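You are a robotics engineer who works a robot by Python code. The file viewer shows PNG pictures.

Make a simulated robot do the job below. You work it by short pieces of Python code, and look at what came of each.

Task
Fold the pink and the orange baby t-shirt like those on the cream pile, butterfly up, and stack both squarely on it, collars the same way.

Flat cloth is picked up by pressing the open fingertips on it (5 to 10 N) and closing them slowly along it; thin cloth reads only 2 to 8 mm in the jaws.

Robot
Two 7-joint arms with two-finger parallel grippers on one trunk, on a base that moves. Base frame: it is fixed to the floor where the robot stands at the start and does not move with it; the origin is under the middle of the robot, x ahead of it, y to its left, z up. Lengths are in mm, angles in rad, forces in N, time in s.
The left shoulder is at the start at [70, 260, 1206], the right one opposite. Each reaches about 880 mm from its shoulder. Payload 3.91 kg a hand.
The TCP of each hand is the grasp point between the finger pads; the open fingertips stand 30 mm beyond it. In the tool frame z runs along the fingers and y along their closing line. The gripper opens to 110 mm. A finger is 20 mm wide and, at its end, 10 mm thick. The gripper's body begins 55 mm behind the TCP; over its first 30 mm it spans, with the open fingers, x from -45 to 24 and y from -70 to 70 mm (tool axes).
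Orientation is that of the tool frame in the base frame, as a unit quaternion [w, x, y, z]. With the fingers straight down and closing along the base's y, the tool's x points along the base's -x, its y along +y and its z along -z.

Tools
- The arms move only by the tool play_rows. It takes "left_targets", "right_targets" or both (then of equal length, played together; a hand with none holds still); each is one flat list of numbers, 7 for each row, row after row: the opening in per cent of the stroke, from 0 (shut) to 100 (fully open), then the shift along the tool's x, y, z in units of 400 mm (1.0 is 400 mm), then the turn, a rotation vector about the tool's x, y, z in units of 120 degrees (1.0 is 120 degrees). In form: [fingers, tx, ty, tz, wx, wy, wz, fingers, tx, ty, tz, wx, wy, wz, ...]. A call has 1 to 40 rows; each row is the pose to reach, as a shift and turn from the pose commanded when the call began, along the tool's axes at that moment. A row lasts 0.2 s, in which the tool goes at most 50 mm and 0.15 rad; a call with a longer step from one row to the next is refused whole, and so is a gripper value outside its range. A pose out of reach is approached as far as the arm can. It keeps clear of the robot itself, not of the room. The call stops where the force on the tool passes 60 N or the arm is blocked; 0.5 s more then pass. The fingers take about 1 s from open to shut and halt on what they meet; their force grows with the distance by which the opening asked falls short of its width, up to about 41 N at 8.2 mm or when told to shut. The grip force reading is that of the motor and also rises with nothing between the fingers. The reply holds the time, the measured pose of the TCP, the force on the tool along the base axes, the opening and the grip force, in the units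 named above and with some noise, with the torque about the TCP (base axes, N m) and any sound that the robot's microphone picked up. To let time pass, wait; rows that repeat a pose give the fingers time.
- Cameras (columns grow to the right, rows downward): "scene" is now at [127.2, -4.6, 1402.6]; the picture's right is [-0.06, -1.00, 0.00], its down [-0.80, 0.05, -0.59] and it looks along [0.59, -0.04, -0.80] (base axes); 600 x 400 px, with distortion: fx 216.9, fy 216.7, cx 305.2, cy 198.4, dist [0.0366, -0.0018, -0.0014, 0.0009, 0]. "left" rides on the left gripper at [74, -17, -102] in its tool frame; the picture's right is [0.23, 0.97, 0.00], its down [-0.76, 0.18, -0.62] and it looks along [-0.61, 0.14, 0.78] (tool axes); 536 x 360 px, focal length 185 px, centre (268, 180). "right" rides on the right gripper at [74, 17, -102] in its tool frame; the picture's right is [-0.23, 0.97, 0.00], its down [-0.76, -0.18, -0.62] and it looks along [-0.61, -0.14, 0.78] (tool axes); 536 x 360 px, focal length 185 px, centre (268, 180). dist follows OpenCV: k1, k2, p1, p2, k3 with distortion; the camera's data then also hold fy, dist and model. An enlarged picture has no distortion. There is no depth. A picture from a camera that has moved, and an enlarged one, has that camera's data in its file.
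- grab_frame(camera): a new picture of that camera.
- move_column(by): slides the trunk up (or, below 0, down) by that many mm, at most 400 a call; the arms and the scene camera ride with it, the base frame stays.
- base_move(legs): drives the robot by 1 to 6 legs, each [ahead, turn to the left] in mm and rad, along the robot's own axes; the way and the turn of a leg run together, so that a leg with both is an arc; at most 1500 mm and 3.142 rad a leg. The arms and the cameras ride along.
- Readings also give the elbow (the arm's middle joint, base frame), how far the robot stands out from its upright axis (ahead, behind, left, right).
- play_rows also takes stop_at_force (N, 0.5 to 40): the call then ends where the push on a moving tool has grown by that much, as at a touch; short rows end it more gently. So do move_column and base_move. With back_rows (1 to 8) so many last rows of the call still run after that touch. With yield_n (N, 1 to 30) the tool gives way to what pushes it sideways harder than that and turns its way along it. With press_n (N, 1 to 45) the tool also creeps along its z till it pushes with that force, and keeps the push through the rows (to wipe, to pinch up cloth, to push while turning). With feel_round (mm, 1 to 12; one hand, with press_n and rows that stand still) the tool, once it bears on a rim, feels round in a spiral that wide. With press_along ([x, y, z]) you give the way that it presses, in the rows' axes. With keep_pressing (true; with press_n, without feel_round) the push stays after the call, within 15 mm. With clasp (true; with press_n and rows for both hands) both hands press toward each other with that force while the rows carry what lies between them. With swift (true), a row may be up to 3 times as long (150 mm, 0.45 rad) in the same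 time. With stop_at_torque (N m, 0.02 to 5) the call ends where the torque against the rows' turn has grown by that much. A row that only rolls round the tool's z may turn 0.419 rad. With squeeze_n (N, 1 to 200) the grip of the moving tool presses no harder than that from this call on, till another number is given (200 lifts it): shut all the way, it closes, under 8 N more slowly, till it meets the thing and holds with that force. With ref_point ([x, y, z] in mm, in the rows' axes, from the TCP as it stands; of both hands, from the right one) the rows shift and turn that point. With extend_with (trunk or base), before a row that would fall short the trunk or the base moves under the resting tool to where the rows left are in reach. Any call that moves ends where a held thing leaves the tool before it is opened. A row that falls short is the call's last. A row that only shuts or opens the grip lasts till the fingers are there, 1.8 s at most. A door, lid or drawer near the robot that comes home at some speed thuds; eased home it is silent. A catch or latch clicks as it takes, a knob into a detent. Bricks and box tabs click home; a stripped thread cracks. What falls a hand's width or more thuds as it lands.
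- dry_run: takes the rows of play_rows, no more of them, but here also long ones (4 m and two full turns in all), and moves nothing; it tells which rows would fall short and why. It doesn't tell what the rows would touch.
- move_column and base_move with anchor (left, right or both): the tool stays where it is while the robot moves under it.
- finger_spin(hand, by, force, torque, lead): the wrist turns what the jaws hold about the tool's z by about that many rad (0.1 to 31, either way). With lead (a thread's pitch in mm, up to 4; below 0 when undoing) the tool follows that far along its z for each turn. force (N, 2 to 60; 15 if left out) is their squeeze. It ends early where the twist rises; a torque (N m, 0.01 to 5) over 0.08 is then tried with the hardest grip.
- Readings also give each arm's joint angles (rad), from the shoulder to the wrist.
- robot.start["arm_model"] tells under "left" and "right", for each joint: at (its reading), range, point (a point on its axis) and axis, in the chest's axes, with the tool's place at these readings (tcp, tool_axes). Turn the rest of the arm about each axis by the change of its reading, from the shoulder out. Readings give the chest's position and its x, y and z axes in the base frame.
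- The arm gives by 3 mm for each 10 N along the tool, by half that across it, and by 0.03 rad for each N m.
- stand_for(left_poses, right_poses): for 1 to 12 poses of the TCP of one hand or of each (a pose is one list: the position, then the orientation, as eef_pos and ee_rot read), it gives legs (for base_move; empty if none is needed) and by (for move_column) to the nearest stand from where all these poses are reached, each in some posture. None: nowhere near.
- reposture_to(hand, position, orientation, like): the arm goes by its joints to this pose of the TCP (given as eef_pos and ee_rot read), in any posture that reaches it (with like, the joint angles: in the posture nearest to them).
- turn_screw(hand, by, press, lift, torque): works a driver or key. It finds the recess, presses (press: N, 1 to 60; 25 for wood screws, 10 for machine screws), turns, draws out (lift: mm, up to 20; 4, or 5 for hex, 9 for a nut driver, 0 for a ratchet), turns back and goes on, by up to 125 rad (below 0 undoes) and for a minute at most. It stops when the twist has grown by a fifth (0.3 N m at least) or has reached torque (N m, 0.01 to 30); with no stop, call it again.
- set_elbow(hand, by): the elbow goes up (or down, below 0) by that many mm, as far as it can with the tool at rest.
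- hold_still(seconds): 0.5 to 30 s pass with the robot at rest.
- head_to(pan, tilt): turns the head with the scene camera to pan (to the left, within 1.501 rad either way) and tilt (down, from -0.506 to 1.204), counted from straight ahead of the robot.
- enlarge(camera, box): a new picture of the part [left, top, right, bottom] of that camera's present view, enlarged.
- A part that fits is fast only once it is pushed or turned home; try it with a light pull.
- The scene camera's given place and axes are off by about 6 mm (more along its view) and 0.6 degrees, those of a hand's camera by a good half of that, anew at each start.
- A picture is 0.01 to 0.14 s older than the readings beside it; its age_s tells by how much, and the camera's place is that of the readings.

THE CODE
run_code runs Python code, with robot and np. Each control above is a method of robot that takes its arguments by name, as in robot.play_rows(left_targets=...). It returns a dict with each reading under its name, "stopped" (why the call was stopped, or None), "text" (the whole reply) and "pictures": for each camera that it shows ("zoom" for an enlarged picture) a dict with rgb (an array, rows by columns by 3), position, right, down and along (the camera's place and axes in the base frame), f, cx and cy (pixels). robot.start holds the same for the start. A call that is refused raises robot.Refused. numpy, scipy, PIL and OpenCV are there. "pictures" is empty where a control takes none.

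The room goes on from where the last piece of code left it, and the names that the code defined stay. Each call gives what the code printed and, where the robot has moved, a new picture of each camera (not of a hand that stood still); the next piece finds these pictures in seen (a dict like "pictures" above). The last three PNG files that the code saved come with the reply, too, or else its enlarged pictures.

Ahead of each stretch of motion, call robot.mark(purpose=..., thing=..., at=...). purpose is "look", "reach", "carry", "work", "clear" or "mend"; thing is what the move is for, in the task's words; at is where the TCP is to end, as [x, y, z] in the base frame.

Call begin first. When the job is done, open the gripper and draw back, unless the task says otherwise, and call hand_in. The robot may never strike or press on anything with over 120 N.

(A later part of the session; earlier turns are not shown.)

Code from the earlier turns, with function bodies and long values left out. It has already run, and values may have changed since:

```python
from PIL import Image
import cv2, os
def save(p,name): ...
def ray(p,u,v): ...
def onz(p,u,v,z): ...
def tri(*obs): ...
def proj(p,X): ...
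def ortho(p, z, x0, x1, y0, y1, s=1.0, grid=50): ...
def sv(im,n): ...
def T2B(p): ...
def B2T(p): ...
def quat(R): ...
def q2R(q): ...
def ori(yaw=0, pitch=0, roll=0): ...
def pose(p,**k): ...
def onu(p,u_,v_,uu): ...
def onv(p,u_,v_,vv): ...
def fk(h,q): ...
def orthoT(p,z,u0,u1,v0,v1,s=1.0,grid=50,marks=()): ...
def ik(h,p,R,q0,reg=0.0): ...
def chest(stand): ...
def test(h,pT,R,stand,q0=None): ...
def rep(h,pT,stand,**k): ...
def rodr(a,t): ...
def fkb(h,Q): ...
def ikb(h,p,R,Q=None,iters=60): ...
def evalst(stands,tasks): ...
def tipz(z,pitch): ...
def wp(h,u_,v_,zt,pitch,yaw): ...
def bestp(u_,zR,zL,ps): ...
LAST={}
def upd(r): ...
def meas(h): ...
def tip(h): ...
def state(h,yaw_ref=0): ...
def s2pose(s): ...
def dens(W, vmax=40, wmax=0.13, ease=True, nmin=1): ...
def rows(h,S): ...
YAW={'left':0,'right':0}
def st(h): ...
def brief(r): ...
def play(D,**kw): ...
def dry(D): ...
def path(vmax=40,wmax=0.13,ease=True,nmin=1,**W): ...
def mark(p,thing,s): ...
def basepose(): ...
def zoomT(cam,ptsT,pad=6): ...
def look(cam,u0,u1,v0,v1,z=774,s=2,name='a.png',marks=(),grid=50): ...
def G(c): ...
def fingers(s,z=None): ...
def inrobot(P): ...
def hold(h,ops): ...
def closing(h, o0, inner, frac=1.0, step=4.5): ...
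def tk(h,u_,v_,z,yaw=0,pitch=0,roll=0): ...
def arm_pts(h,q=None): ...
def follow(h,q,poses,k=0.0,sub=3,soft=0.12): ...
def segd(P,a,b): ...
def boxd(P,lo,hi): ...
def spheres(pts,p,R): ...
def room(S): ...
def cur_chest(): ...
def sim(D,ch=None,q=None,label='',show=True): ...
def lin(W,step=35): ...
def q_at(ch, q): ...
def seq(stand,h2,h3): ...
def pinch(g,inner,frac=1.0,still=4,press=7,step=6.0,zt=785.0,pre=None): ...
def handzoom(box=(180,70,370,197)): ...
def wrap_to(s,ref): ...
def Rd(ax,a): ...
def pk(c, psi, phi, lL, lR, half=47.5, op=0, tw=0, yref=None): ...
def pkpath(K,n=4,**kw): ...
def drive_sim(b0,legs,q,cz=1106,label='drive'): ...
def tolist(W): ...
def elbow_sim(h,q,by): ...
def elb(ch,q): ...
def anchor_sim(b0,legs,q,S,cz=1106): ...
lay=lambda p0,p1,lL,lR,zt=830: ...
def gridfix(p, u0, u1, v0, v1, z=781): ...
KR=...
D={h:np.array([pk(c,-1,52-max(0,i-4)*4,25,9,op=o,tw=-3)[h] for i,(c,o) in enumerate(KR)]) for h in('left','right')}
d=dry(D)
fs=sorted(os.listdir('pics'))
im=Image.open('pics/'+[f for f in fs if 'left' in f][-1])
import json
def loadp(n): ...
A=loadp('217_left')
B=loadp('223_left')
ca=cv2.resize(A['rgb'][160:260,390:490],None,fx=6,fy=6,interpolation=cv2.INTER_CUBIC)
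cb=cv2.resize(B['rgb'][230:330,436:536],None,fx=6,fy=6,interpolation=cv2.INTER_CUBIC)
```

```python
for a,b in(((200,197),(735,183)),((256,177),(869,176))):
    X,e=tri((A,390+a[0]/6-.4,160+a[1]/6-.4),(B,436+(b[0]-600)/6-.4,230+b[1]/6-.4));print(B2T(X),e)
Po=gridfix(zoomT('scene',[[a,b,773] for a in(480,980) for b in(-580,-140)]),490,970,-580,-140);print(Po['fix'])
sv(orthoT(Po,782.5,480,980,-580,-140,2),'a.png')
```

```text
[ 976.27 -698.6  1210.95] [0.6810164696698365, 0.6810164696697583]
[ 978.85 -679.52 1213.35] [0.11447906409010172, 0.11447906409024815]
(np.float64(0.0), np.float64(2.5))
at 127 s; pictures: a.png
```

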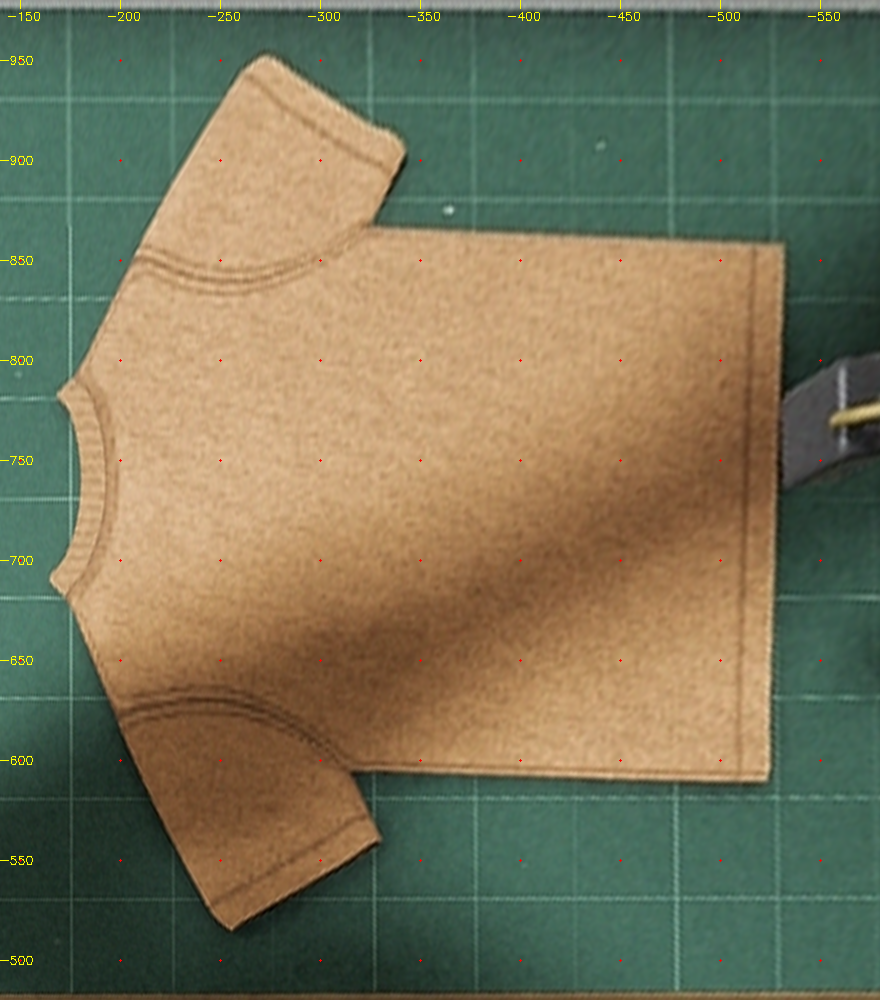

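```python
def otasks(dg):
    T={}
    T['near']=[tk('left',550,-283,782),tk('right',605,-508,782),tk('left',565-dg,-277,787),tk('right',620-dg,-508,787),tk('left',765-dg,-283,803),tk('right',683-dg,-510,797,pitch=-12)]
    T['far']=[tk('left',921-dg,-300,782),tk('right',846-dg,-514,782),tk('left',700-dg,-290,808,pitch=20),tk('right',765-dg,-512,797,pitch=30)]
    T['h1']=[tk('left',775-dg,-515,783,pitch=-5),tk('right',677-dg,-513,783,pitch=12),tk('left',780-dg,-350,888,pitch=-5),tk('right',682-dg,-350,888,pitch=12)]
    T['h2']=[tk('left',785-dg,-205,803,pitch=-5),tk('right',687-dg,-205,803,pitch=12)]
    T['pick']=[tk('left',780-dg,-335,790,pitch=-5,roll=5),tk('right',684-dg,-335,790,pitch=12,roll=5)]
    return T
hds=list(range(-50,11,5))
for pos in((235,-176),(270,-195)):
  for dg in (35,):
    stands=[(pos[0]+3,pos[1],hd,1106) for hd in hds];print(pos,dg,hds)
    for k,t in otasks(dg).items():
        M,_,_=evalst(stands,t);print('%5s'%k,M.min(1).round(2),M.argmin(1))
```

```text
(235, -176) 35 [-50, -45, -40, -35, -30, -25, -20, -15, -10, -5, 0, 5, 10]
 near [-0.21 -0.09 -0.01  0.07  0.14  0.22  0.24  0.19  0.13  0.07  0.   -0.06 -0.2 ] [5 2 2 2 2 2 2 2 2 2 2 2 4]
  far [-0.62 -0.59 -0.57 -0.38 -0.07  0.21  0.23  0.17 -0.08 -0.39 -0.66 -0.65 -0.73] [1 1 1 1 1 1 2 2 0 0 0 0 0]
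   h1 [-0.03  0.06  0.14  0.22  0.05 -0.12 -0.29 -0.53 -0.44 -0.62 -0.86 -1.16 -1.25] [3 3 3 3 0 0 0 0 0 0 0 0 0]
   h2 [-0.41 -0.32 -0.24 -0.16 -0.08 -0.    0.07  0.14  0.2   0.27  0.24  0.12 -0.02] [1 1 1 1 1 1 1 1 1 1 0 0 0]
 pick [-0.03  0.06  0.14  0.22  0.3   0.38  0.3   0.17  0.02 -0.14 -0.3  -0.41 -0.51] [1 1 1 1 1 1 0 0 0 0 0 0 0]
(270, -195) 35 [-50, -45, -40, -35, -30, -25, -20, -15, -10, -5, 0, 5, 10]
 near [-0.25 -0.17 -0.1  -0.03  0.04  0.11  0.18  0.14  0.08 -0.   -0.08 -0.16 -0.23] [2 2 2 2 2 2 2 2 3 3 3 3 3]
  far [-0.72 -0.49 -0.17 -0.02  0.14  0.23  0.18  0.14  0.09 -0.02 -0.17 -0.46 -0.53] [1 1 1 1 2 2 2 2 2 0 0 0 0]
   h1 [-0.02  0.06  0.13  0.2   0.16  0.   -0.17 -0.31 -0.41 -0.49 -0.55 -0.67 -0.92] [3 3 3 3 0 0 0 0 0 0 0 0 0]
   h2 [-0.41 -0.34 -0.27 -0.2  -0.13 -0.06  0.01  0.08  0.13  0.19  0.24  0.2   0.09] [1 1 1 1 1 1 1 1 1 1 1 0 0]
 pick [-0.02  0.06  0.13  0.2   0.27  0.33  0.35  0.23  0.12 -0.01 -0.15 -0.3  -0.44] [1 1 1 1 1 1 0 0 0 0 0 0 0]
at 127 s; pictures: none, as the robot has not moved
```

```python
q={h:LAST[h+'_joint angles'] for h in('left','right')};drive_sim(basepose(),[[0,np.radians(19)]],q)
mark('reach','orange t-shirt',[605,-508,815])
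r=upd(robot.base_move(legs=[[0,np.radians(18.5)]]));YAW['left']+=19;YAW['right']+=19;brief(r);print(basepose())
hL=[547,-280,816,-59,0,0,33];hR=[603,-508,816,-272,0,0,30]
D=path(left=[[650,-335,870,-78,15,-8,33],hL],right=[[690,-510,875,-268,18,0,30],hR])
sim(D);d=dry(D)
if 'every row' in d['text']:
    r=play(D);pl=G('left');pr=G('right')
    sv(np.hstack([orthoT(pl,782.5,490,670,-360,-200,4,marks=fingers(hL)),orthoT(pr,782.5,550,730,-570,-430,4,marks=fingers(hR))]),'a.png')
    Pq=zoomT('scene',[[a,b,z] for a in(680,900) for b in(-570,-790) for z in(772,860)],2);save(Pq,'b.png')
```

```text
drive -> [ 235. -176.  -21.] (45, 'right tall/elbow', -25)
t 128.9 stopped: None
l [ 761.4 -427.7  924.5  -92.5   43.   -18.4   31.6] F [-1.6, 1.8, -1.2] grip 0.1 elbow [ 651. -188. 1261.] q [2.059, -0.236, -2.019, 1.737, -1.29, -0.347, 2.445]
r [ 789.8 -519.9  925.7 -255.    40.6    3.    32.2] F [0.2, 0.0, 0.0] grip 0.0 elbow [ 452. -708. 1201.] q [1.88, 0.492, -1.857, 1.848, -0.923, -0.333, 0.691]
[ 229.37 -175.19  -21.94]
 | l err 0 J7 0.01@8 room 55 shelf/elbow@3 | r err 0 J5 0.27@8 room 54 tall/elbow@0 | arms 44 body-body@0
10 rows: left hand would fall short: row 9, 10 (row 9: joint 5, 7 at its end (1 is at the shoulder); short by 14.0 mm and 0.052 rad; the last pose is in reach with the trunk moved by 100.0 mm; with extend_with the robot looks for a place from which the rows are in reach)
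at 129 s; pictures: scene, right, left
```

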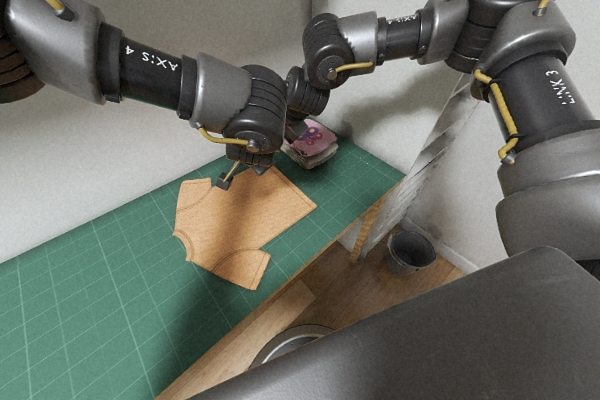

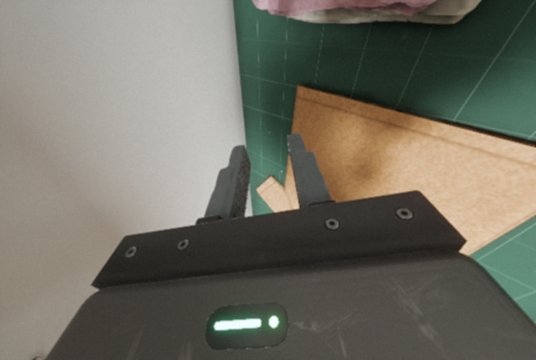

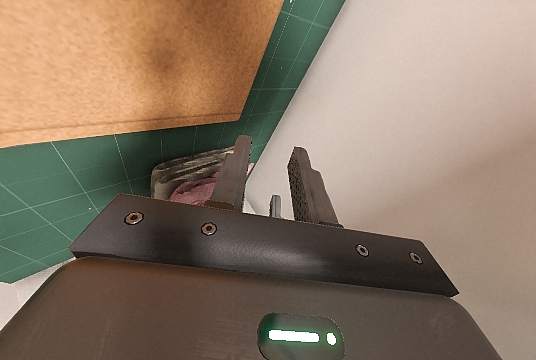

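```python
for y0,y1 in((-66,-76),(-72,-82),(-239,-245)):
    ye=-125 if y0>-100 else -305
    L=[[650,-335,870,(y0-92)/2,15,-8,33],[548,-283,816,y0,0,0,33],[548,-283,782,y0,1,0,33],[562,-278,782,y0,1,0,0],[527,-277,788,y1,0,0,0],[552,-278,846,y1-8,0,0,0],[625,-280,876,(y1+ye)/2,0,0,0],[725,-283,804,ye,0,0,0]]
    R=[[690,-510,875,-268,18,0,30],[603,-508,816,-272,0,0,30],[603,-508,782,-272,1.5,0,30],[615,-508,782,-272,0,0,0],[580,-507,786,-272,0,0,0],[588,-507,803,-272,0,0,0],[612,-508,817,-272,-5,0,0],[650,-509,797,-272,-14,0,0]]
    D=path(left=L,right=R,vmax=45,wmax=.14);sim(D);dry(D)
```

```text
| l err 0 J7 0.01@7 room 56 shelf/elbow@2 | r err 0 J5 0.25@6 room 54 tall/elbow@0 | arms 45 body-body@0
18 rows: every row is in reach
 | l err 0 J7 0.08@7 room 54 shelf/elbow@12 | r err 0 J5 0.25@6 room 54 tall/elbow@0 | arms 45 body-body@0
17 rows: every row is in reach
 | l err 0 J2 0.18@0 room 29 shelf/elbow@26 | r err 0 J5 0.30@31 room 53 tall/elbow@0 | arms 38 body-body@0
32 rows: every row is in reach
at 129 s; pictures: scene
```

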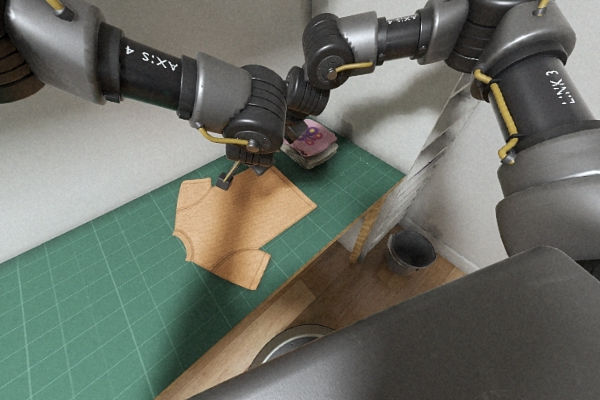

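```python
hL=[548,-282,816,-67,0,0,33];hR=[603,-508,816,-272,0,0,30]
D=path(left=[[650,-335,870,-80,15,-8,33],hL],right=[[690,-510,875,-268,18,0,30],hR])
mark('reach','orange t-shirt',hR)
r=play(D);pl=G('left');pr=G('right')
sv(np.hstack([orthoT(pl,782.5,490,670,-360,-200,4,marks=fingers(hL)),orthoT(pr,782.5,550,730,-570,-430,4,marks=fingers(hR))]),'a.png')
Pq=zoomT('scene',[[a,b,z] for a in(680,900) for b in(-570,-790) for z in(772,860)],2);save(Pq,'b.png')
```

```text
t 131.1 stopped: None
l [ 549.7 -280.9  815.7  -67.1   -0.1   -0.1   31.6] F [0.7, -0.1, 0.1] grip 0.0 elbow [ 721. -134. 1179.] q [1.787, -0.026, -1.772, 2.215, -1.278, 0.051, 3.007]
r [ 603.5 -507.   816.2 -272.    -0.1   -0.2   29.2] F [0.8, 0.1, 0.1] grip 0.1 elbow [ 475. -686. 1196.] q [1.866, 0.407, -1.991, 2.005, -1.19, 0.122, 1.218]
  > left joints allow a turn about the tool's z of: [5.934, 0.0]
  > right joints allow a turn about the tool's z of: [1.745, -4.189]
at 131 s; pictures: scene, right, left, a.png, b.png
```

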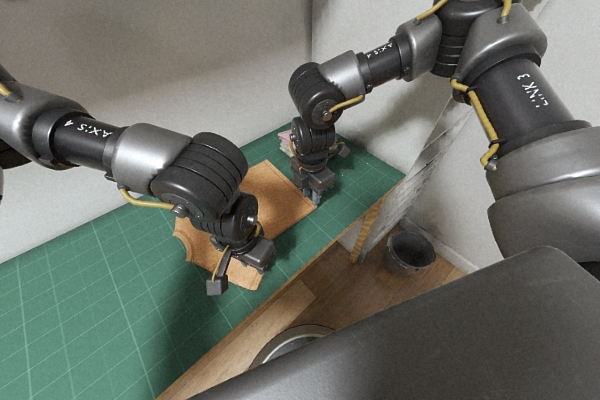

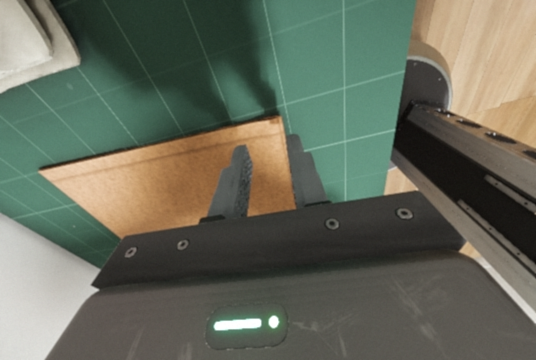

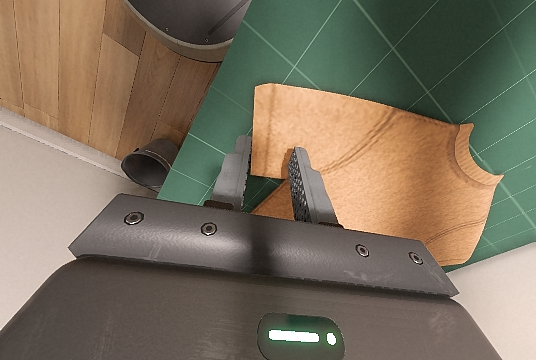

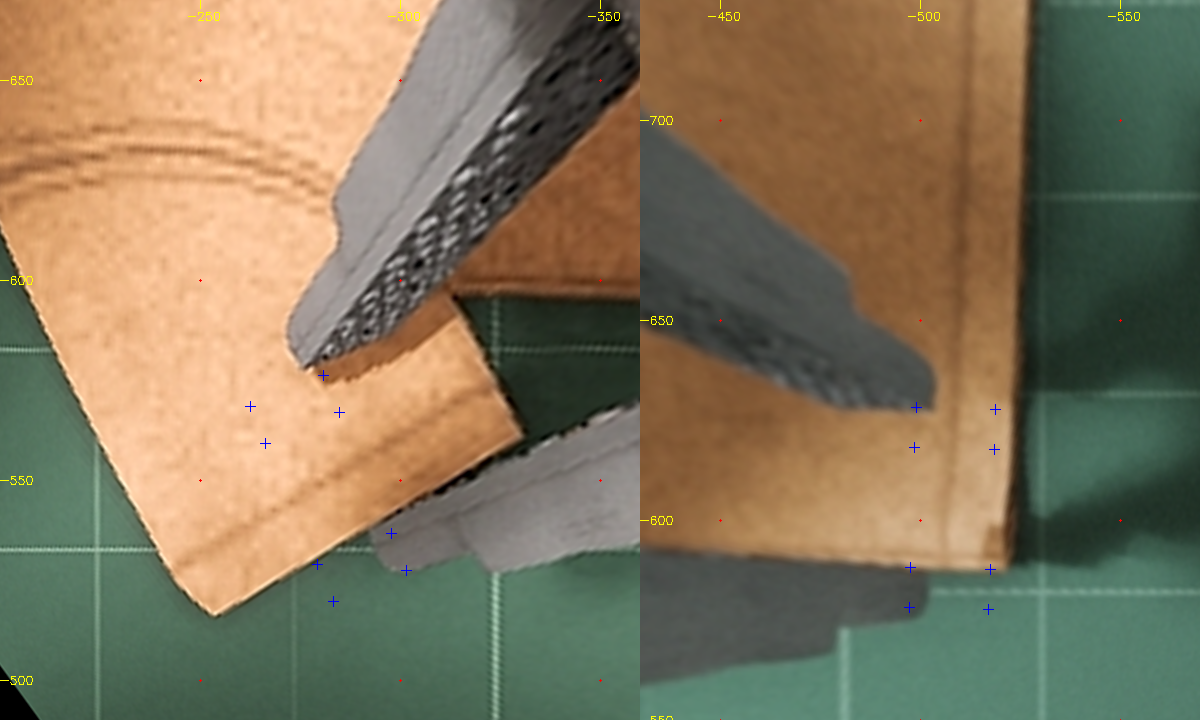

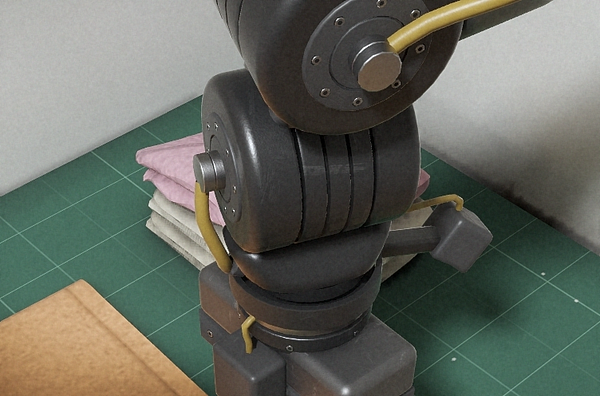

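```python
g={'left':[547,-282,0,-70,1.3,0.6,32],'right':[599,-506,0,-272,1.5,0,30]}
mark('reach','orange t-shirt',[599,-506,782])
r=pinch(g,{'left':[0.94,0.34,0],'right':[1,0,0]},pre={'left':[[547.5,-282,808,-69,1,0,32]],'right':[[600,-506,808,-272,1,0,30]]})
handzoom()
```

```text
| l err 0 J7 0.01@0 room 83 table/body@2 | r err 0 J5 0.30@0 room 71 tall/elbow@1 | arms 104 j5-j5@2
t 132.2 stopped: None
l [ 545.7 -282.5  785.2  -69.9    1.4    0.5   31.6] F [0.2, 0.1, 0.3] grip 0.0 elbow [ 711. -155. 1171.] q [1.777, -0.087, -1.885, 2.189, -1.21, -0.024, 2.972]
r [ 599.  -506.1  785.5 -272.     1.5   -0.1   29.2] F [0.3, -0.2, 0.6] grip 0.1 elbow [ 478. -690. 1173.] q [1.803, 0.412, -2.018, 2.021, -1.155, 0.017, 1.225]
  > left joints allow a turn about the tool's z of: [5.934, 0.0]
  > right joints allow a turn about the tool's z of: [1.745, -4.189]
t 134.6 stopped: None
l [ 557.2 -278.3  781.9  -69.9    1.2    0.5    3.4] F [-2.7, -2.4, 8.0] grip 29.4 elbow [ 719. -142. 1167.] q [1.766, -0.049, -1.897, 2.176, -1.206, -0.028, 2.92]
r [ 610.5 -506.1  782.3 -272.     1.7    0.5    2.2] F [-1.4, 0.2, 7.6] grip 37.6 elbow [ 481. -688. 1169.] q [1.789, 0.403, -2.014, 1.967, -1.148, 0.028, 1.185]
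  > left joints allow a turn about the tool's z of: [5.934, 0.0]
  > right joints allow a turn about the tool's z of: [1.745, -4.189]
at 135 s; pictures: scene, right, left, h.png
```

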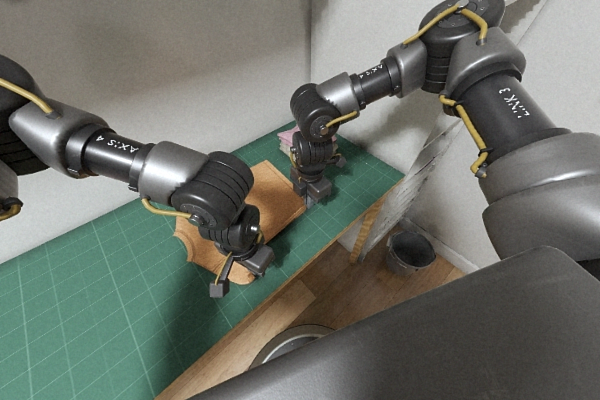

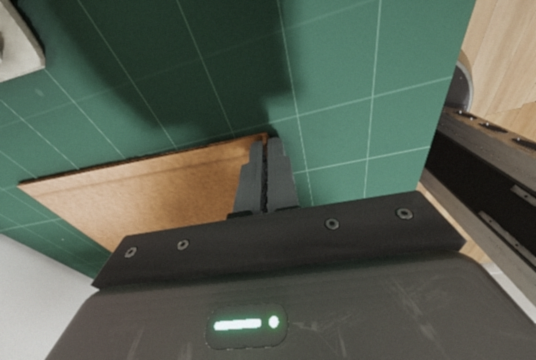

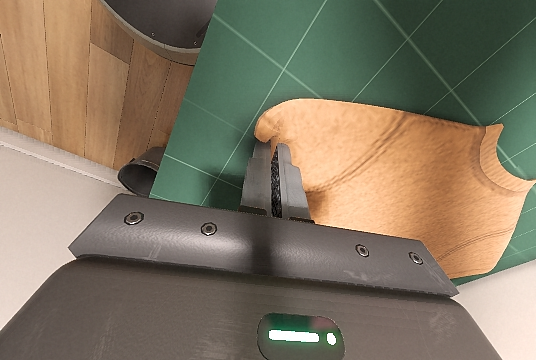

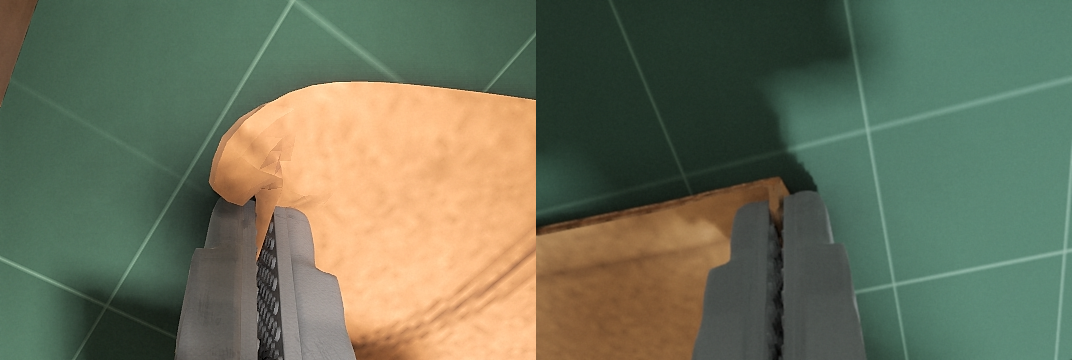

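```python
D=path(vmax=14,left=[[550,-278,787,-72,0,0,0],[518,-278,787,-80,0,0,0]],right=[[604,-506,787,-272,0,0,0],[572,-506,787,-272,0,0,0]])
for h in D: D[h][:,6]=0
sim(D);d=dry(D)
if 'every row' in d['text']:
    mark('work','orange t-shirt',D['right'][-1]);r=play(D);pl=G('left');pr=G('right')
    sv(np.hstack([orthoT(pl,782.5,480,940,-400,-140,2),orthoT(pr,782.5,480,940,-580,-330,2)]),'a.png')
    Po=gridfix(zoomT('scene',[[a,b,773] for a in(480,980) for b in(-580,-140)]),490,970,-580,-140);print(Po['fix'])
    sv(orthoT(Po,782.5,480,980,-580,-140,2),'b.png')
```

```text
| l err 0 J7 0.10@0 room 84 table/body@0 | r err 0 J5 0.31@0 room 66 tall/elbow@4 | arms 110 j5-j5@0
5 rows: every row is in reach
t 136.6 stopped: None
l [ 520.  -277.   784.3  -79.7    0.5    0.2    3.4] F [0.5, 0.1, 0.4] grip 28.7 elbow [ 704. -166. 1167.] q [1.766, -0.122, -1.868, 2.248, -1.21, -0.045, 2.894]
r [ 573.3 -506.2  784.  -271.9   -0.3   -0.4    2.2] F [1.0, 0.1, 1.8] grip 38.7 elbow [ 473. -696. 1171.] q [1.798, 0.431, -2.009, 2.094, -1.182, 0.014, 1.272]
  > left joints allow a turn about the tool's z of: [5.76, 0.0]
  > right joints allow a turn about the tool's z of: [1.745, -4.363]
(np.float64(-1.5), np.float64(2.5))
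at 137 s; pictures: scene, right, left, a.png, b.png
```

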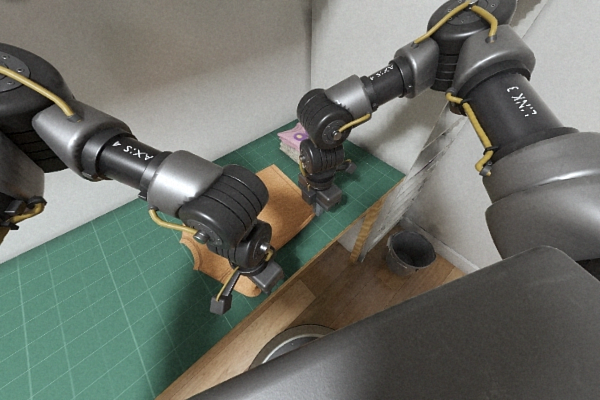

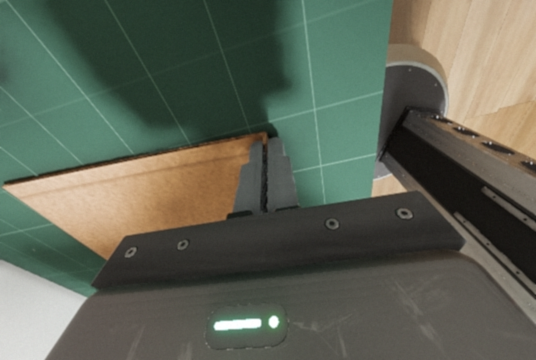

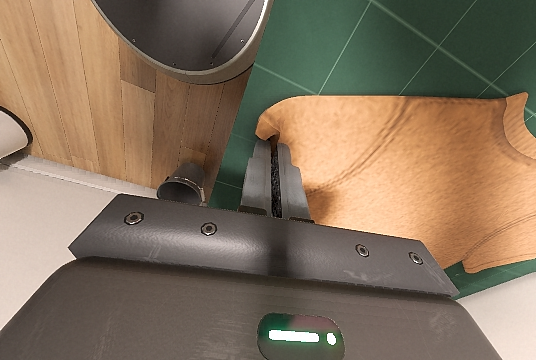

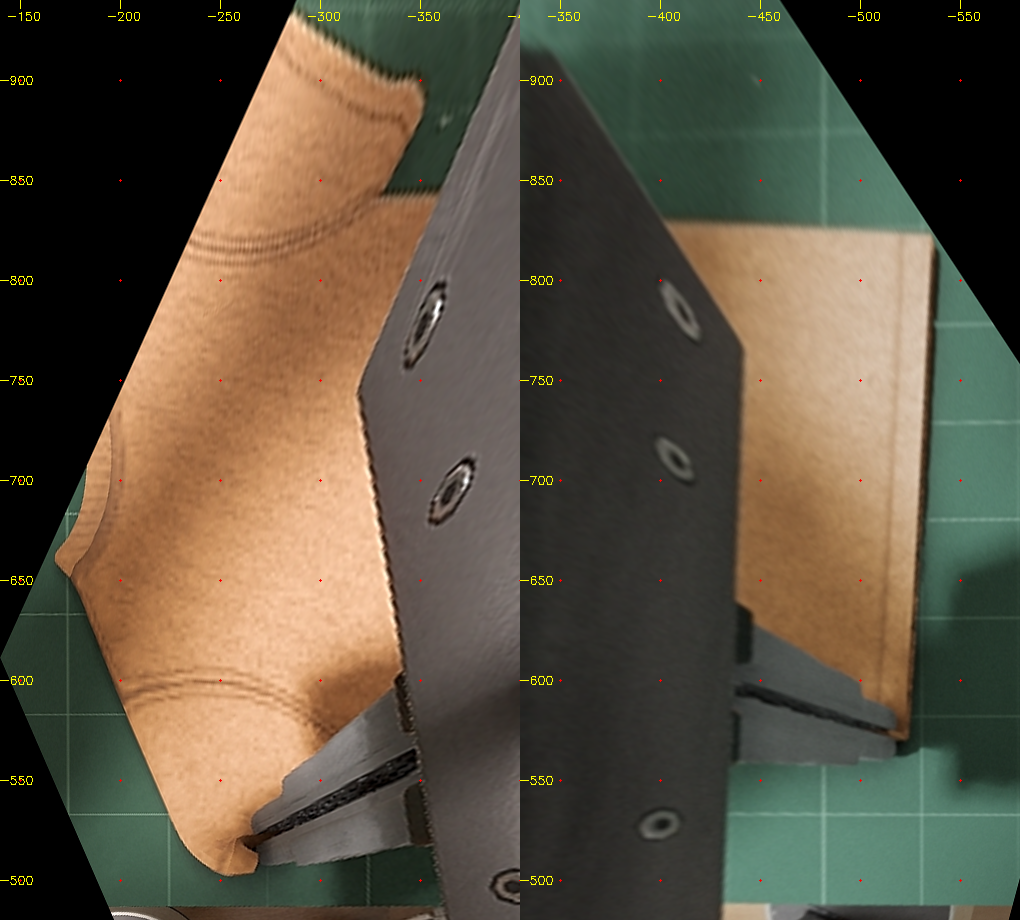

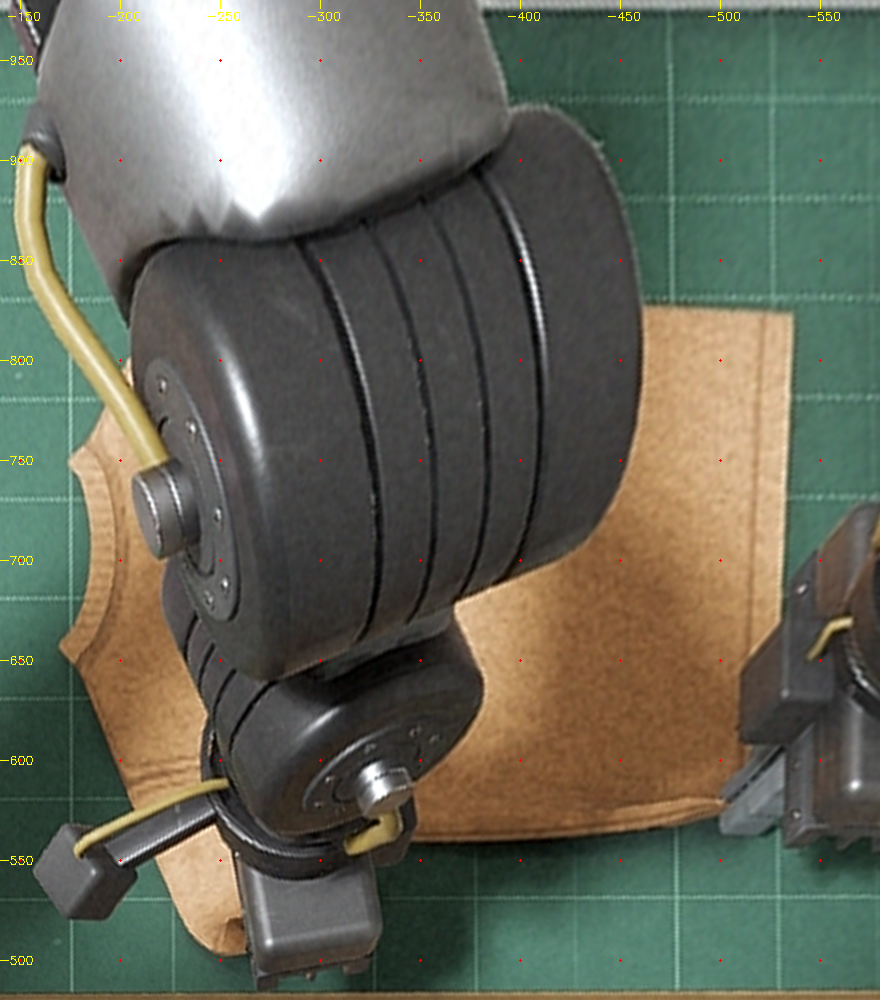

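```python
D=path(vmax=28,left=[[552,-279,844,-86,0,0,0],[623,-282,873,-97,0,0,0],[691,-285,848,-108,-3,0,0],[722,-287,803,-116,-8,0,0]],
 right=[[586,-507,805,-272,-2,0,0],[616,-508,819,-272,-8,0,0],[645,-509,812,-272,-14,0,0],[659,-510,798,-272,-18,0,0]])
for h in D: D[h][:,6]=0
sim(D);d=dry(D)
if 'every row' in d['text']:
    mark('work','orange t-shirt',D['left'][-1]);r=play(D);pl=G('left');pr=G('right')
    Po=gridfix(zoomT('scene',[[a,b,773] for a in(540,960) for b in(-580,-140)]),490,970,-580,-140);print(Po['fix'])
    sv(orthoT(Po,785,540,960,-580,-140,2),'b.png')
    sv(np.hstack([orthoT(pl,786,580,800,-380,-150,3,grid=20),orthoT(pr,786,580,800,-560,-400,3,grid=20)]),'a.png')
```

```text
| l err 0 J7 0.13@0 room 67 shelf/elbow@5 | r err 0 J5 0.26@9 room 65 tall/elbow@0 | arms 83 j5-j5@11
12 rows: every row is in reach
t 139.5 stopped: None
l [ 722.1 -288.2  802.  -116.2   -8.1   -0.3    3.2] F [0.7, -0.4, 0.2] grip 28.7 elbow [ 751.  -60. 1177.] q [1.801, 0.18, -1.988, 1.649, -1.134, 0.332, 1.396]
r [ 658.9 -510.   797.3 -272.1  -17.8    0.2    2.2] F [0.4, 0.1, 0.8] grip 38.0 elbow [ 538. -594. 1180.] q [1.824, 0.105, -2.196, 1.379, -1.248, 0.595, 0.843]
  > left joints allow a turn about the tool's z of: [4.538, -1.571]
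  > right joints allow a turn about the tool's z of: [2.094, -4.014]
(np.float64(-2.0), np.float64(2.0))
at 140 s; pictures: scene, right, left, b.png, a.png
```

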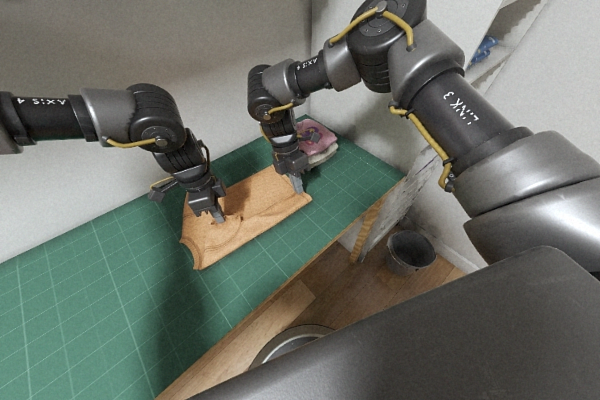

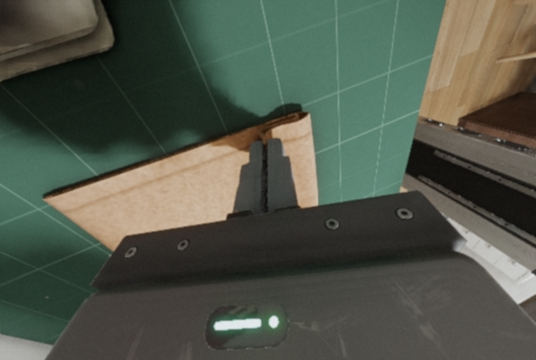

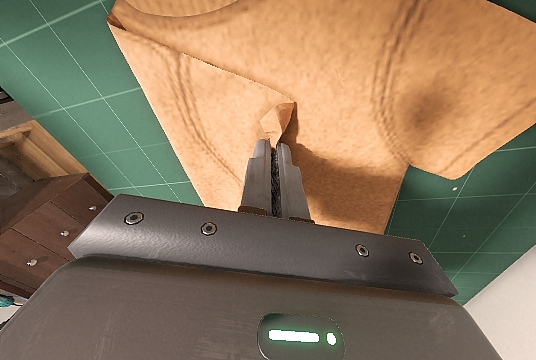

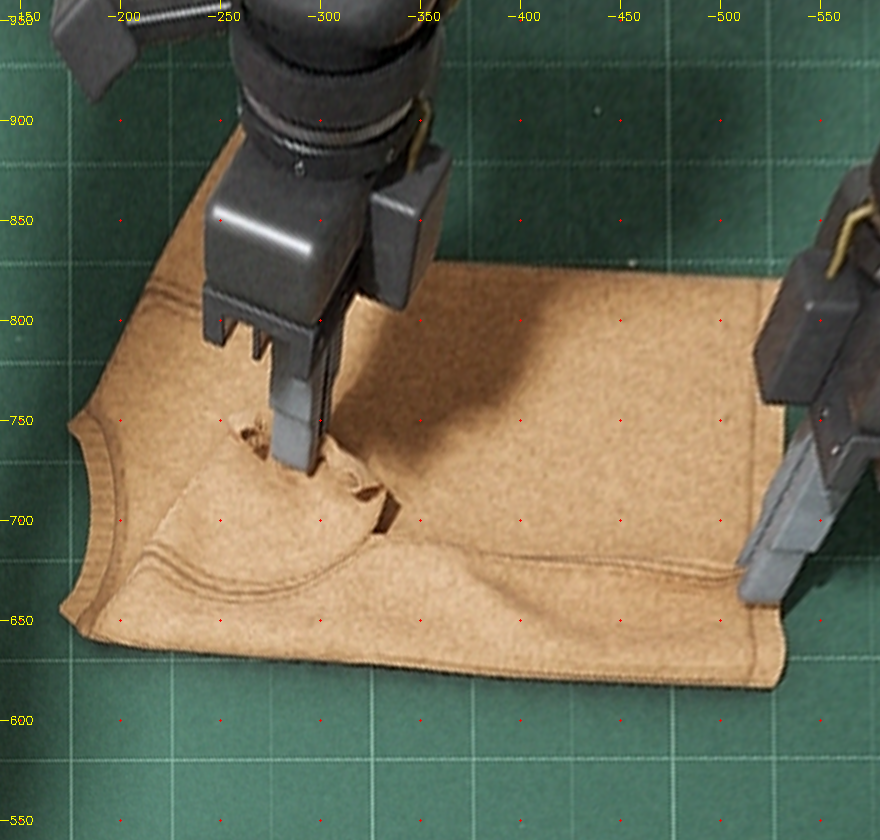

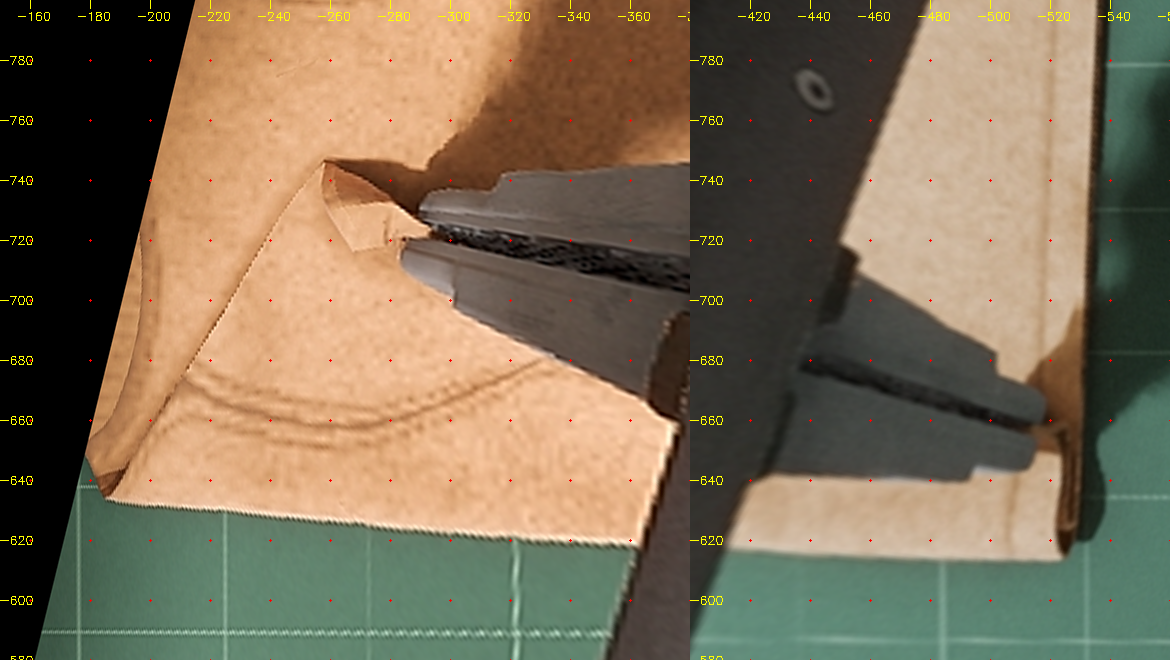

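```python
pre={'left':[[723,-288,800,-116,-8,0,10],[729,-291,801,-116,-8,0,22],[741,-296,806,-117,-7,0,30],[756,-300,822,-118,-5,0,33]],
'right':[[660,-510,797,-272,-18,0,10],[666,-510,799,-272,-18,0,22],[678,-510,806,-272,-16,0,30],[692,-511,822,-272,-12,0,30]]}
hL=[888,-300,816,-123,0,0,33];hR=[814,-518,816,-272,0,0,30]
D=dens({'left':[pre['left'][-1],[820,-301,840,-121,-1,0,33],hL],'right':[pre['right'][-1],[752,-515,838,-272,-4,0,30],hR]},vmax=35)
D={h:np.vstack([pre[h],D[h]]) for h in D}
sim(D);d=dry(D)
if 'every row' in d['text']:
    mark('clear','orange t-shirt',D['left'][3]);r=play(D);pl=G('left');pr=G('right')
    Po=gridfix(zoomT('scene',[[a,b,773] for a in(540,960) for b in(-580,-140)]),490,970,-580,-140);print(Po['fix'])
    sv(orthoT(Po,785,540,960,-580,-140,2),'b.png')
    sv(np.hstack([orthoT(pl,782.5,790,970,-380,-220,4,marks=fingers(hL)),orthoT(pr,782.5,720,900,-580,-440,4,marks=fingers(hR))]),'a.png')
```

```text
| l err 0 J3 0.28@9 room 18 wall/cam@9 | r err 0 J3 0.21@9 room 79 table/body@0 | arms 63 j5-j5@9
10 rows: every row is in reach
t 142.4 stopped: None
l [ 887.5 -300.6  815.8 -123.    -0.2    0.1   33.2] F [0.0, 0.0, 0.3] grip 0.1 elbow [ 730. -118. 1172.] q [1.806, 0.005, -2.264, 0.969, -1.107, 0.578, 0.82]
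r [ 813.7 -518.1  816.6 -272.    -0.3   -0.1   30.4] F [0.5, 0.3, 0.5] grip 0.0 elbow [ 566. -520. 1157.] q [1.773, -0.112, -2.328, 0.782, -1.121, 0.684, 0.627]
  > left joints allow a turn about the tool's z of: [4.014, -2.443]
  > right joints allow a turn about the tool's z of: [2.618, -3.84]
(np.float64(-1.5), np.float64(2.0))
at 142 s; pictures: scene, right, left, b.png, a.png
```

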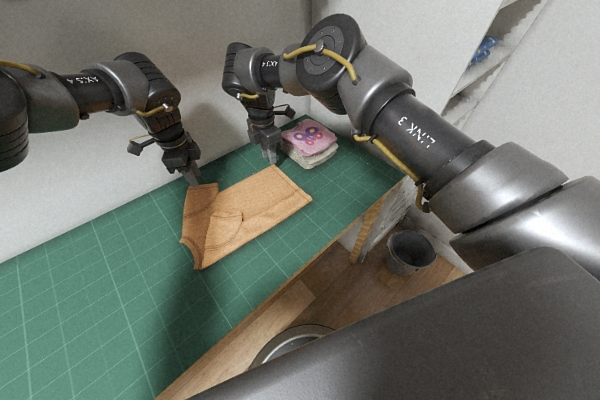

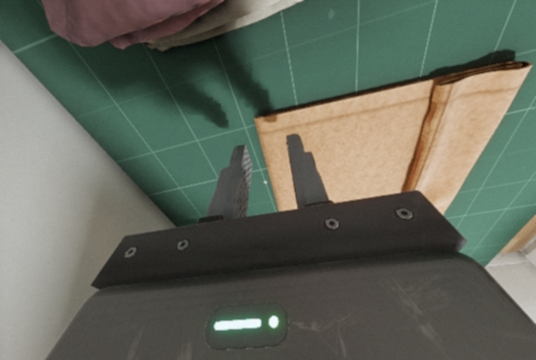

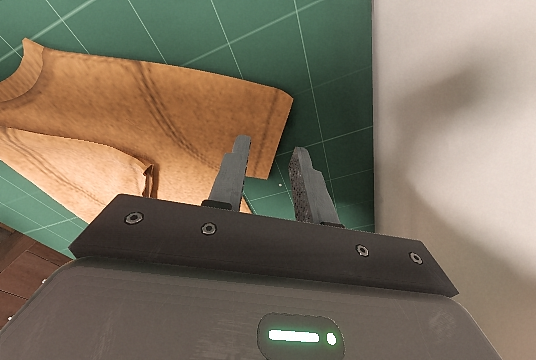

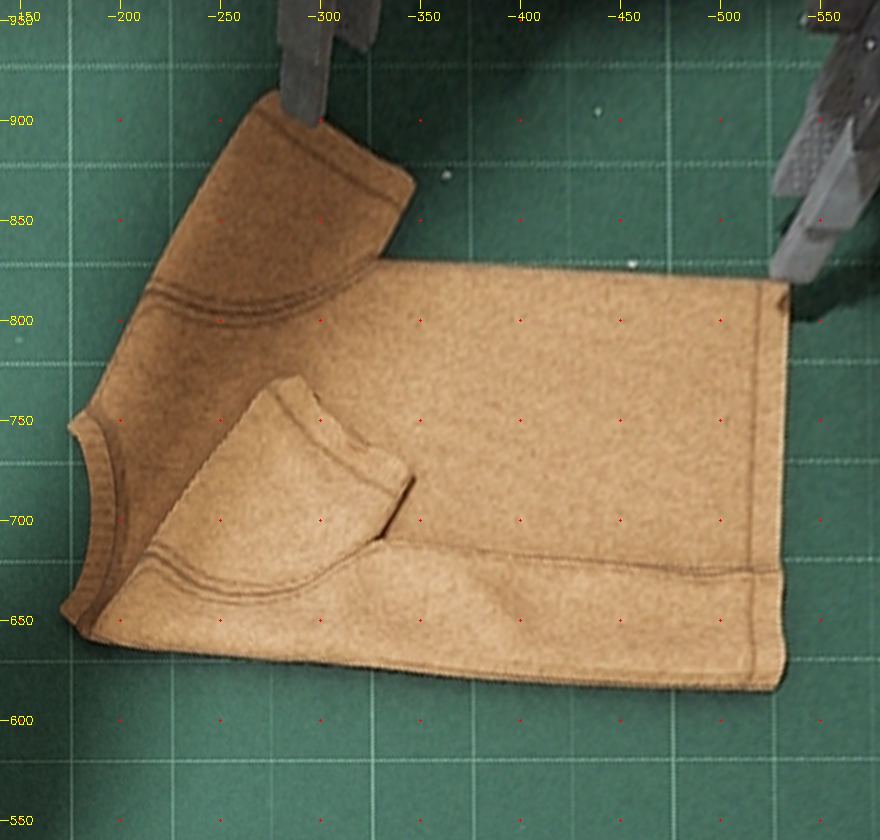

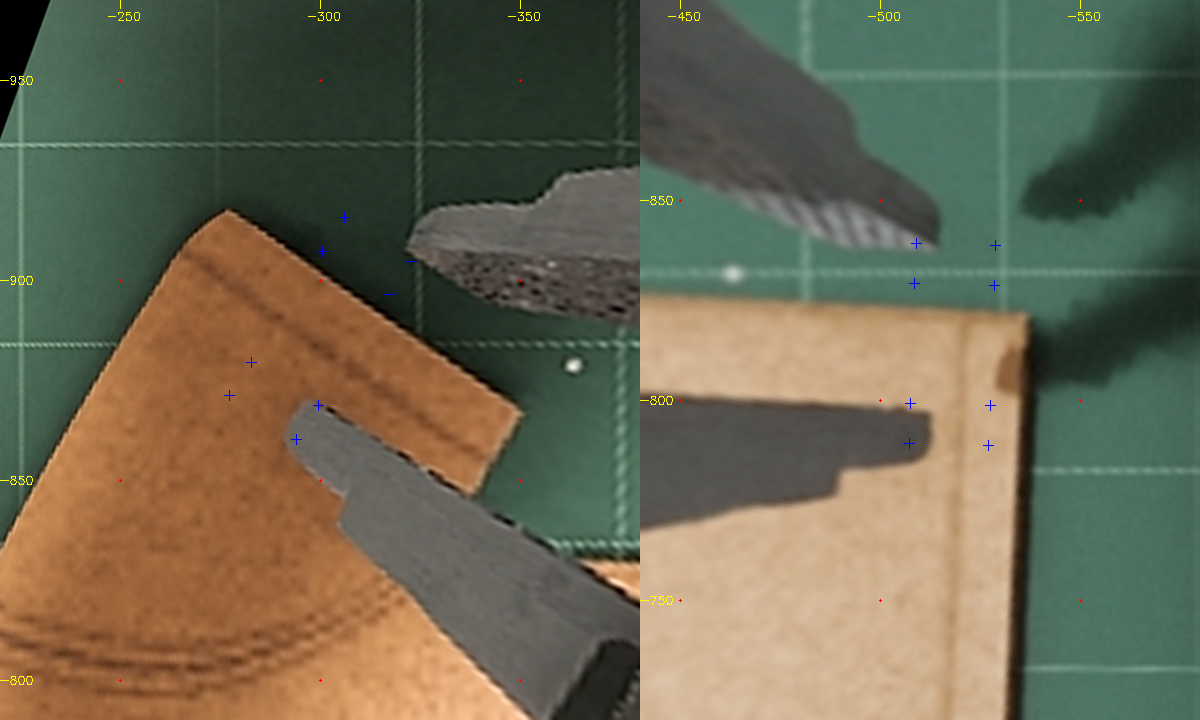

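```python
Pq=zoomT('scene',[[a,b,z] for a in(680,900) for b in(-570,-790) for z in(772,870)],2);save(Pq,'b.png')
g={'left':[887.5,-300,0,-124,-1.25,0.85,33],'right':[811,-518,0,-272,-1.5,0,30]}
mark('reach','orange t-shirt',[887,-300,782])
r=pinch(g,{'left':[-0.83,0.56,0],'right':[-1,0,0]},pre={'left':[[887.5,-300,808,-124,-1,0.5,33]],'right':[[812,-518,808,-272,-1,0,30]]})
handzoom()
```

```text
| l err 0 J3 0.27@1 room 14 wall/cam@1 | r err 0 J3 0.21@1 room 83 table/body@2 | arms 54 j5-j5@1
t 143.5 stopped: None
l [ 887.5 -299.6  784.8 -124.    -1.3    1.1   33.2] F [0.7, 0.1, 0.3] grip 0.1 elbow [ 729. -130. 1142.] q [1.726, -0.024, -2.251, 0.864, -1.143, 0.567, 0.737]
r [ 811.5 -517.9  784.2 -272.    -1.    -0.2   30.4] F [0.4, -0.1, 0.5] grip 0.0 elbow [ 569. -518. 1134.] q [1.712, -0.124, -2.346, 0.747, -1.094, 0.667, 0.627]
  > left joints allow a turn about the tool's z of: [4.014, -2.443]
  > right joints allow a turn about the tool's z of: [2.793, -3.84]
t 145.9 stopped: None
l [ 876.4 -292.2  781.8 -124.    -1.     0.9    2.8] F [2.9, -1.3, 5.9] grip 21.3 elbow [ 737. -111. 1147.] q [1.733, 0.031, -2.196, 0.984, -1.145, 0.485, 0.785]
r [ 799.3 -517.6  783.  -272.    -1.1    0.     2.4] F [1.0, 0.4, 7.7] grip 41.1 elbow [ 564. -537. 1142.] q [1.726, -0.066, -2.276, 0.86, -1.105, 0.583, 0.658]
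  > left joints allow a turn about the tool's z of: [4.014, -2.443]
  > right joints allow a turn about the tool's z of: [2.618, -3.84]
at 146 s; pictures: scene, right, left, b.png, h.png
```

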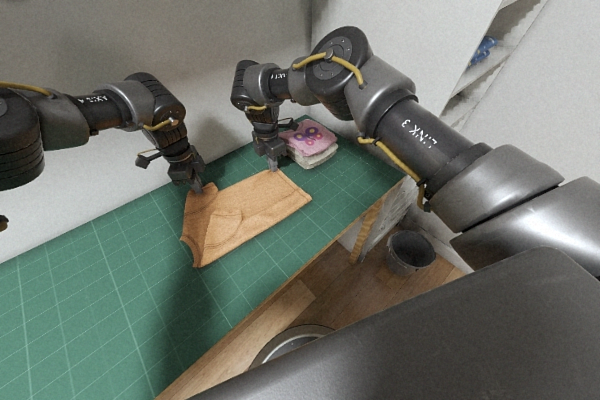

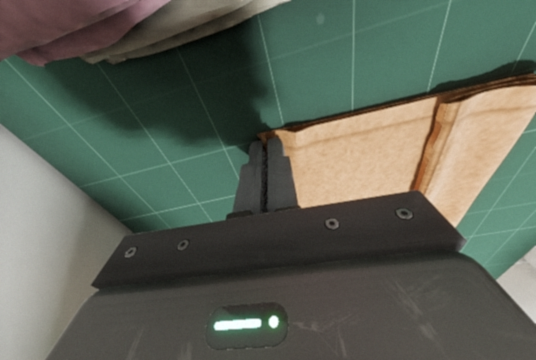

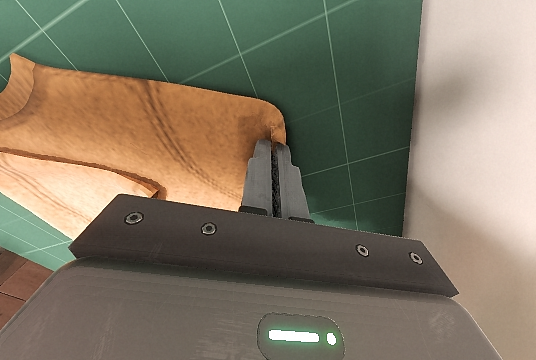

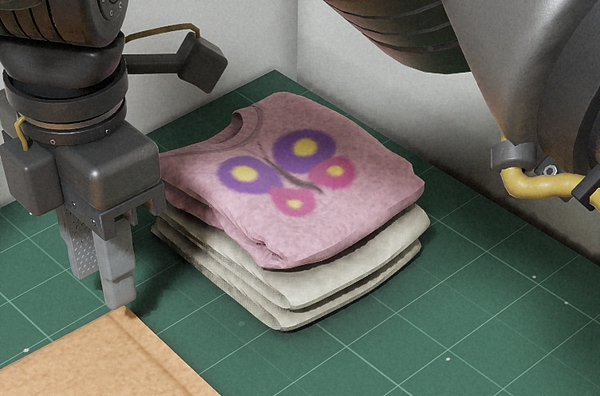

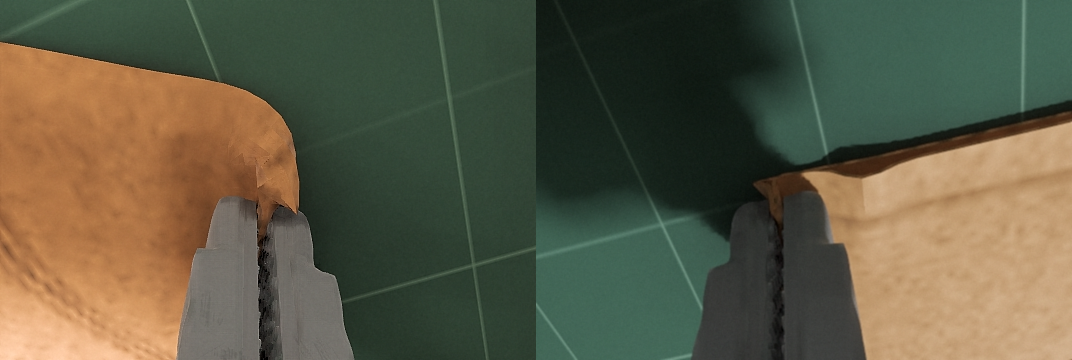

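```python
D=path(vmax=28,left=[[847,-291,846,-112,3,0,0],[776,-289,875,-94,8,0,0],[707,-287,851,-76,12,0,0],[678,-285,807,-66,14,0,0]],
 right=[[790,-517,805,-272,5,0,0],[760,-516,819,-272,15,0,0],[731,-515,812,-272,24,0,0],[718,-515,799,-272,28,0,0]])
for h in D: D[h][:,6]=0
sim(D);d=dry(D)
if 'every row' in d['text']:
    mark('work','orange t-shirt',D['left'][-1]);r=play(D);pl=G('left');pr=G('right')
    Po=gridfix(zoomT('scene',[[a,b,773] for a in(560,860) for b in(-580,-140)]),490,970,-580,-140);print(Po['fix'])
    sv(orthoT(Po,785,560,860,-580,-140,2),'b.png')
    sv(np.hstack([orthoT(pl,786,590,810,-380,-150,3,grid=20),orthoT(pr,786,590,810,-560,-400,3,grid=20)]),'a.png')
```

```text
| l err 0 J5 0.19@6 room 31 wall/cam@0 | r err 0 J3 0.31@0 room 62 tall/elbow@11 | arms 75 j5-j5@0
12 rows: every row is in reach
t 149.0 stopped: None
l [ 676.7 -284.   804.6  -66.4   13.6    0.1    2.8] F [-0.2, 0.5, 0.2] grip 20.8 elbow [ 724. -114. 1202.] q [1.868, 0.021, -1.99, 2.03, -1.243, -0.077, 2.759]
r [ 716.6 -514.7  795.7 -271.8   27.9    0.2    2.4] F [0.8, 0.0, 0.1] grip 40.5 elbow [ 472. -699. 1163.] q [1.782, 0.44, -2.061, 1.937, -0.89, -0.386, 1.07]
  > left joints allow a turn about the tool's z of: [5.76, -0.175]
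  > right joints allow a turn about the tool's z of: [1.92, -4.189]
(np.float64(-2.0), np.float64(2.5))
at 149 s; pictures: scene, right, left, b.png, a.png
```

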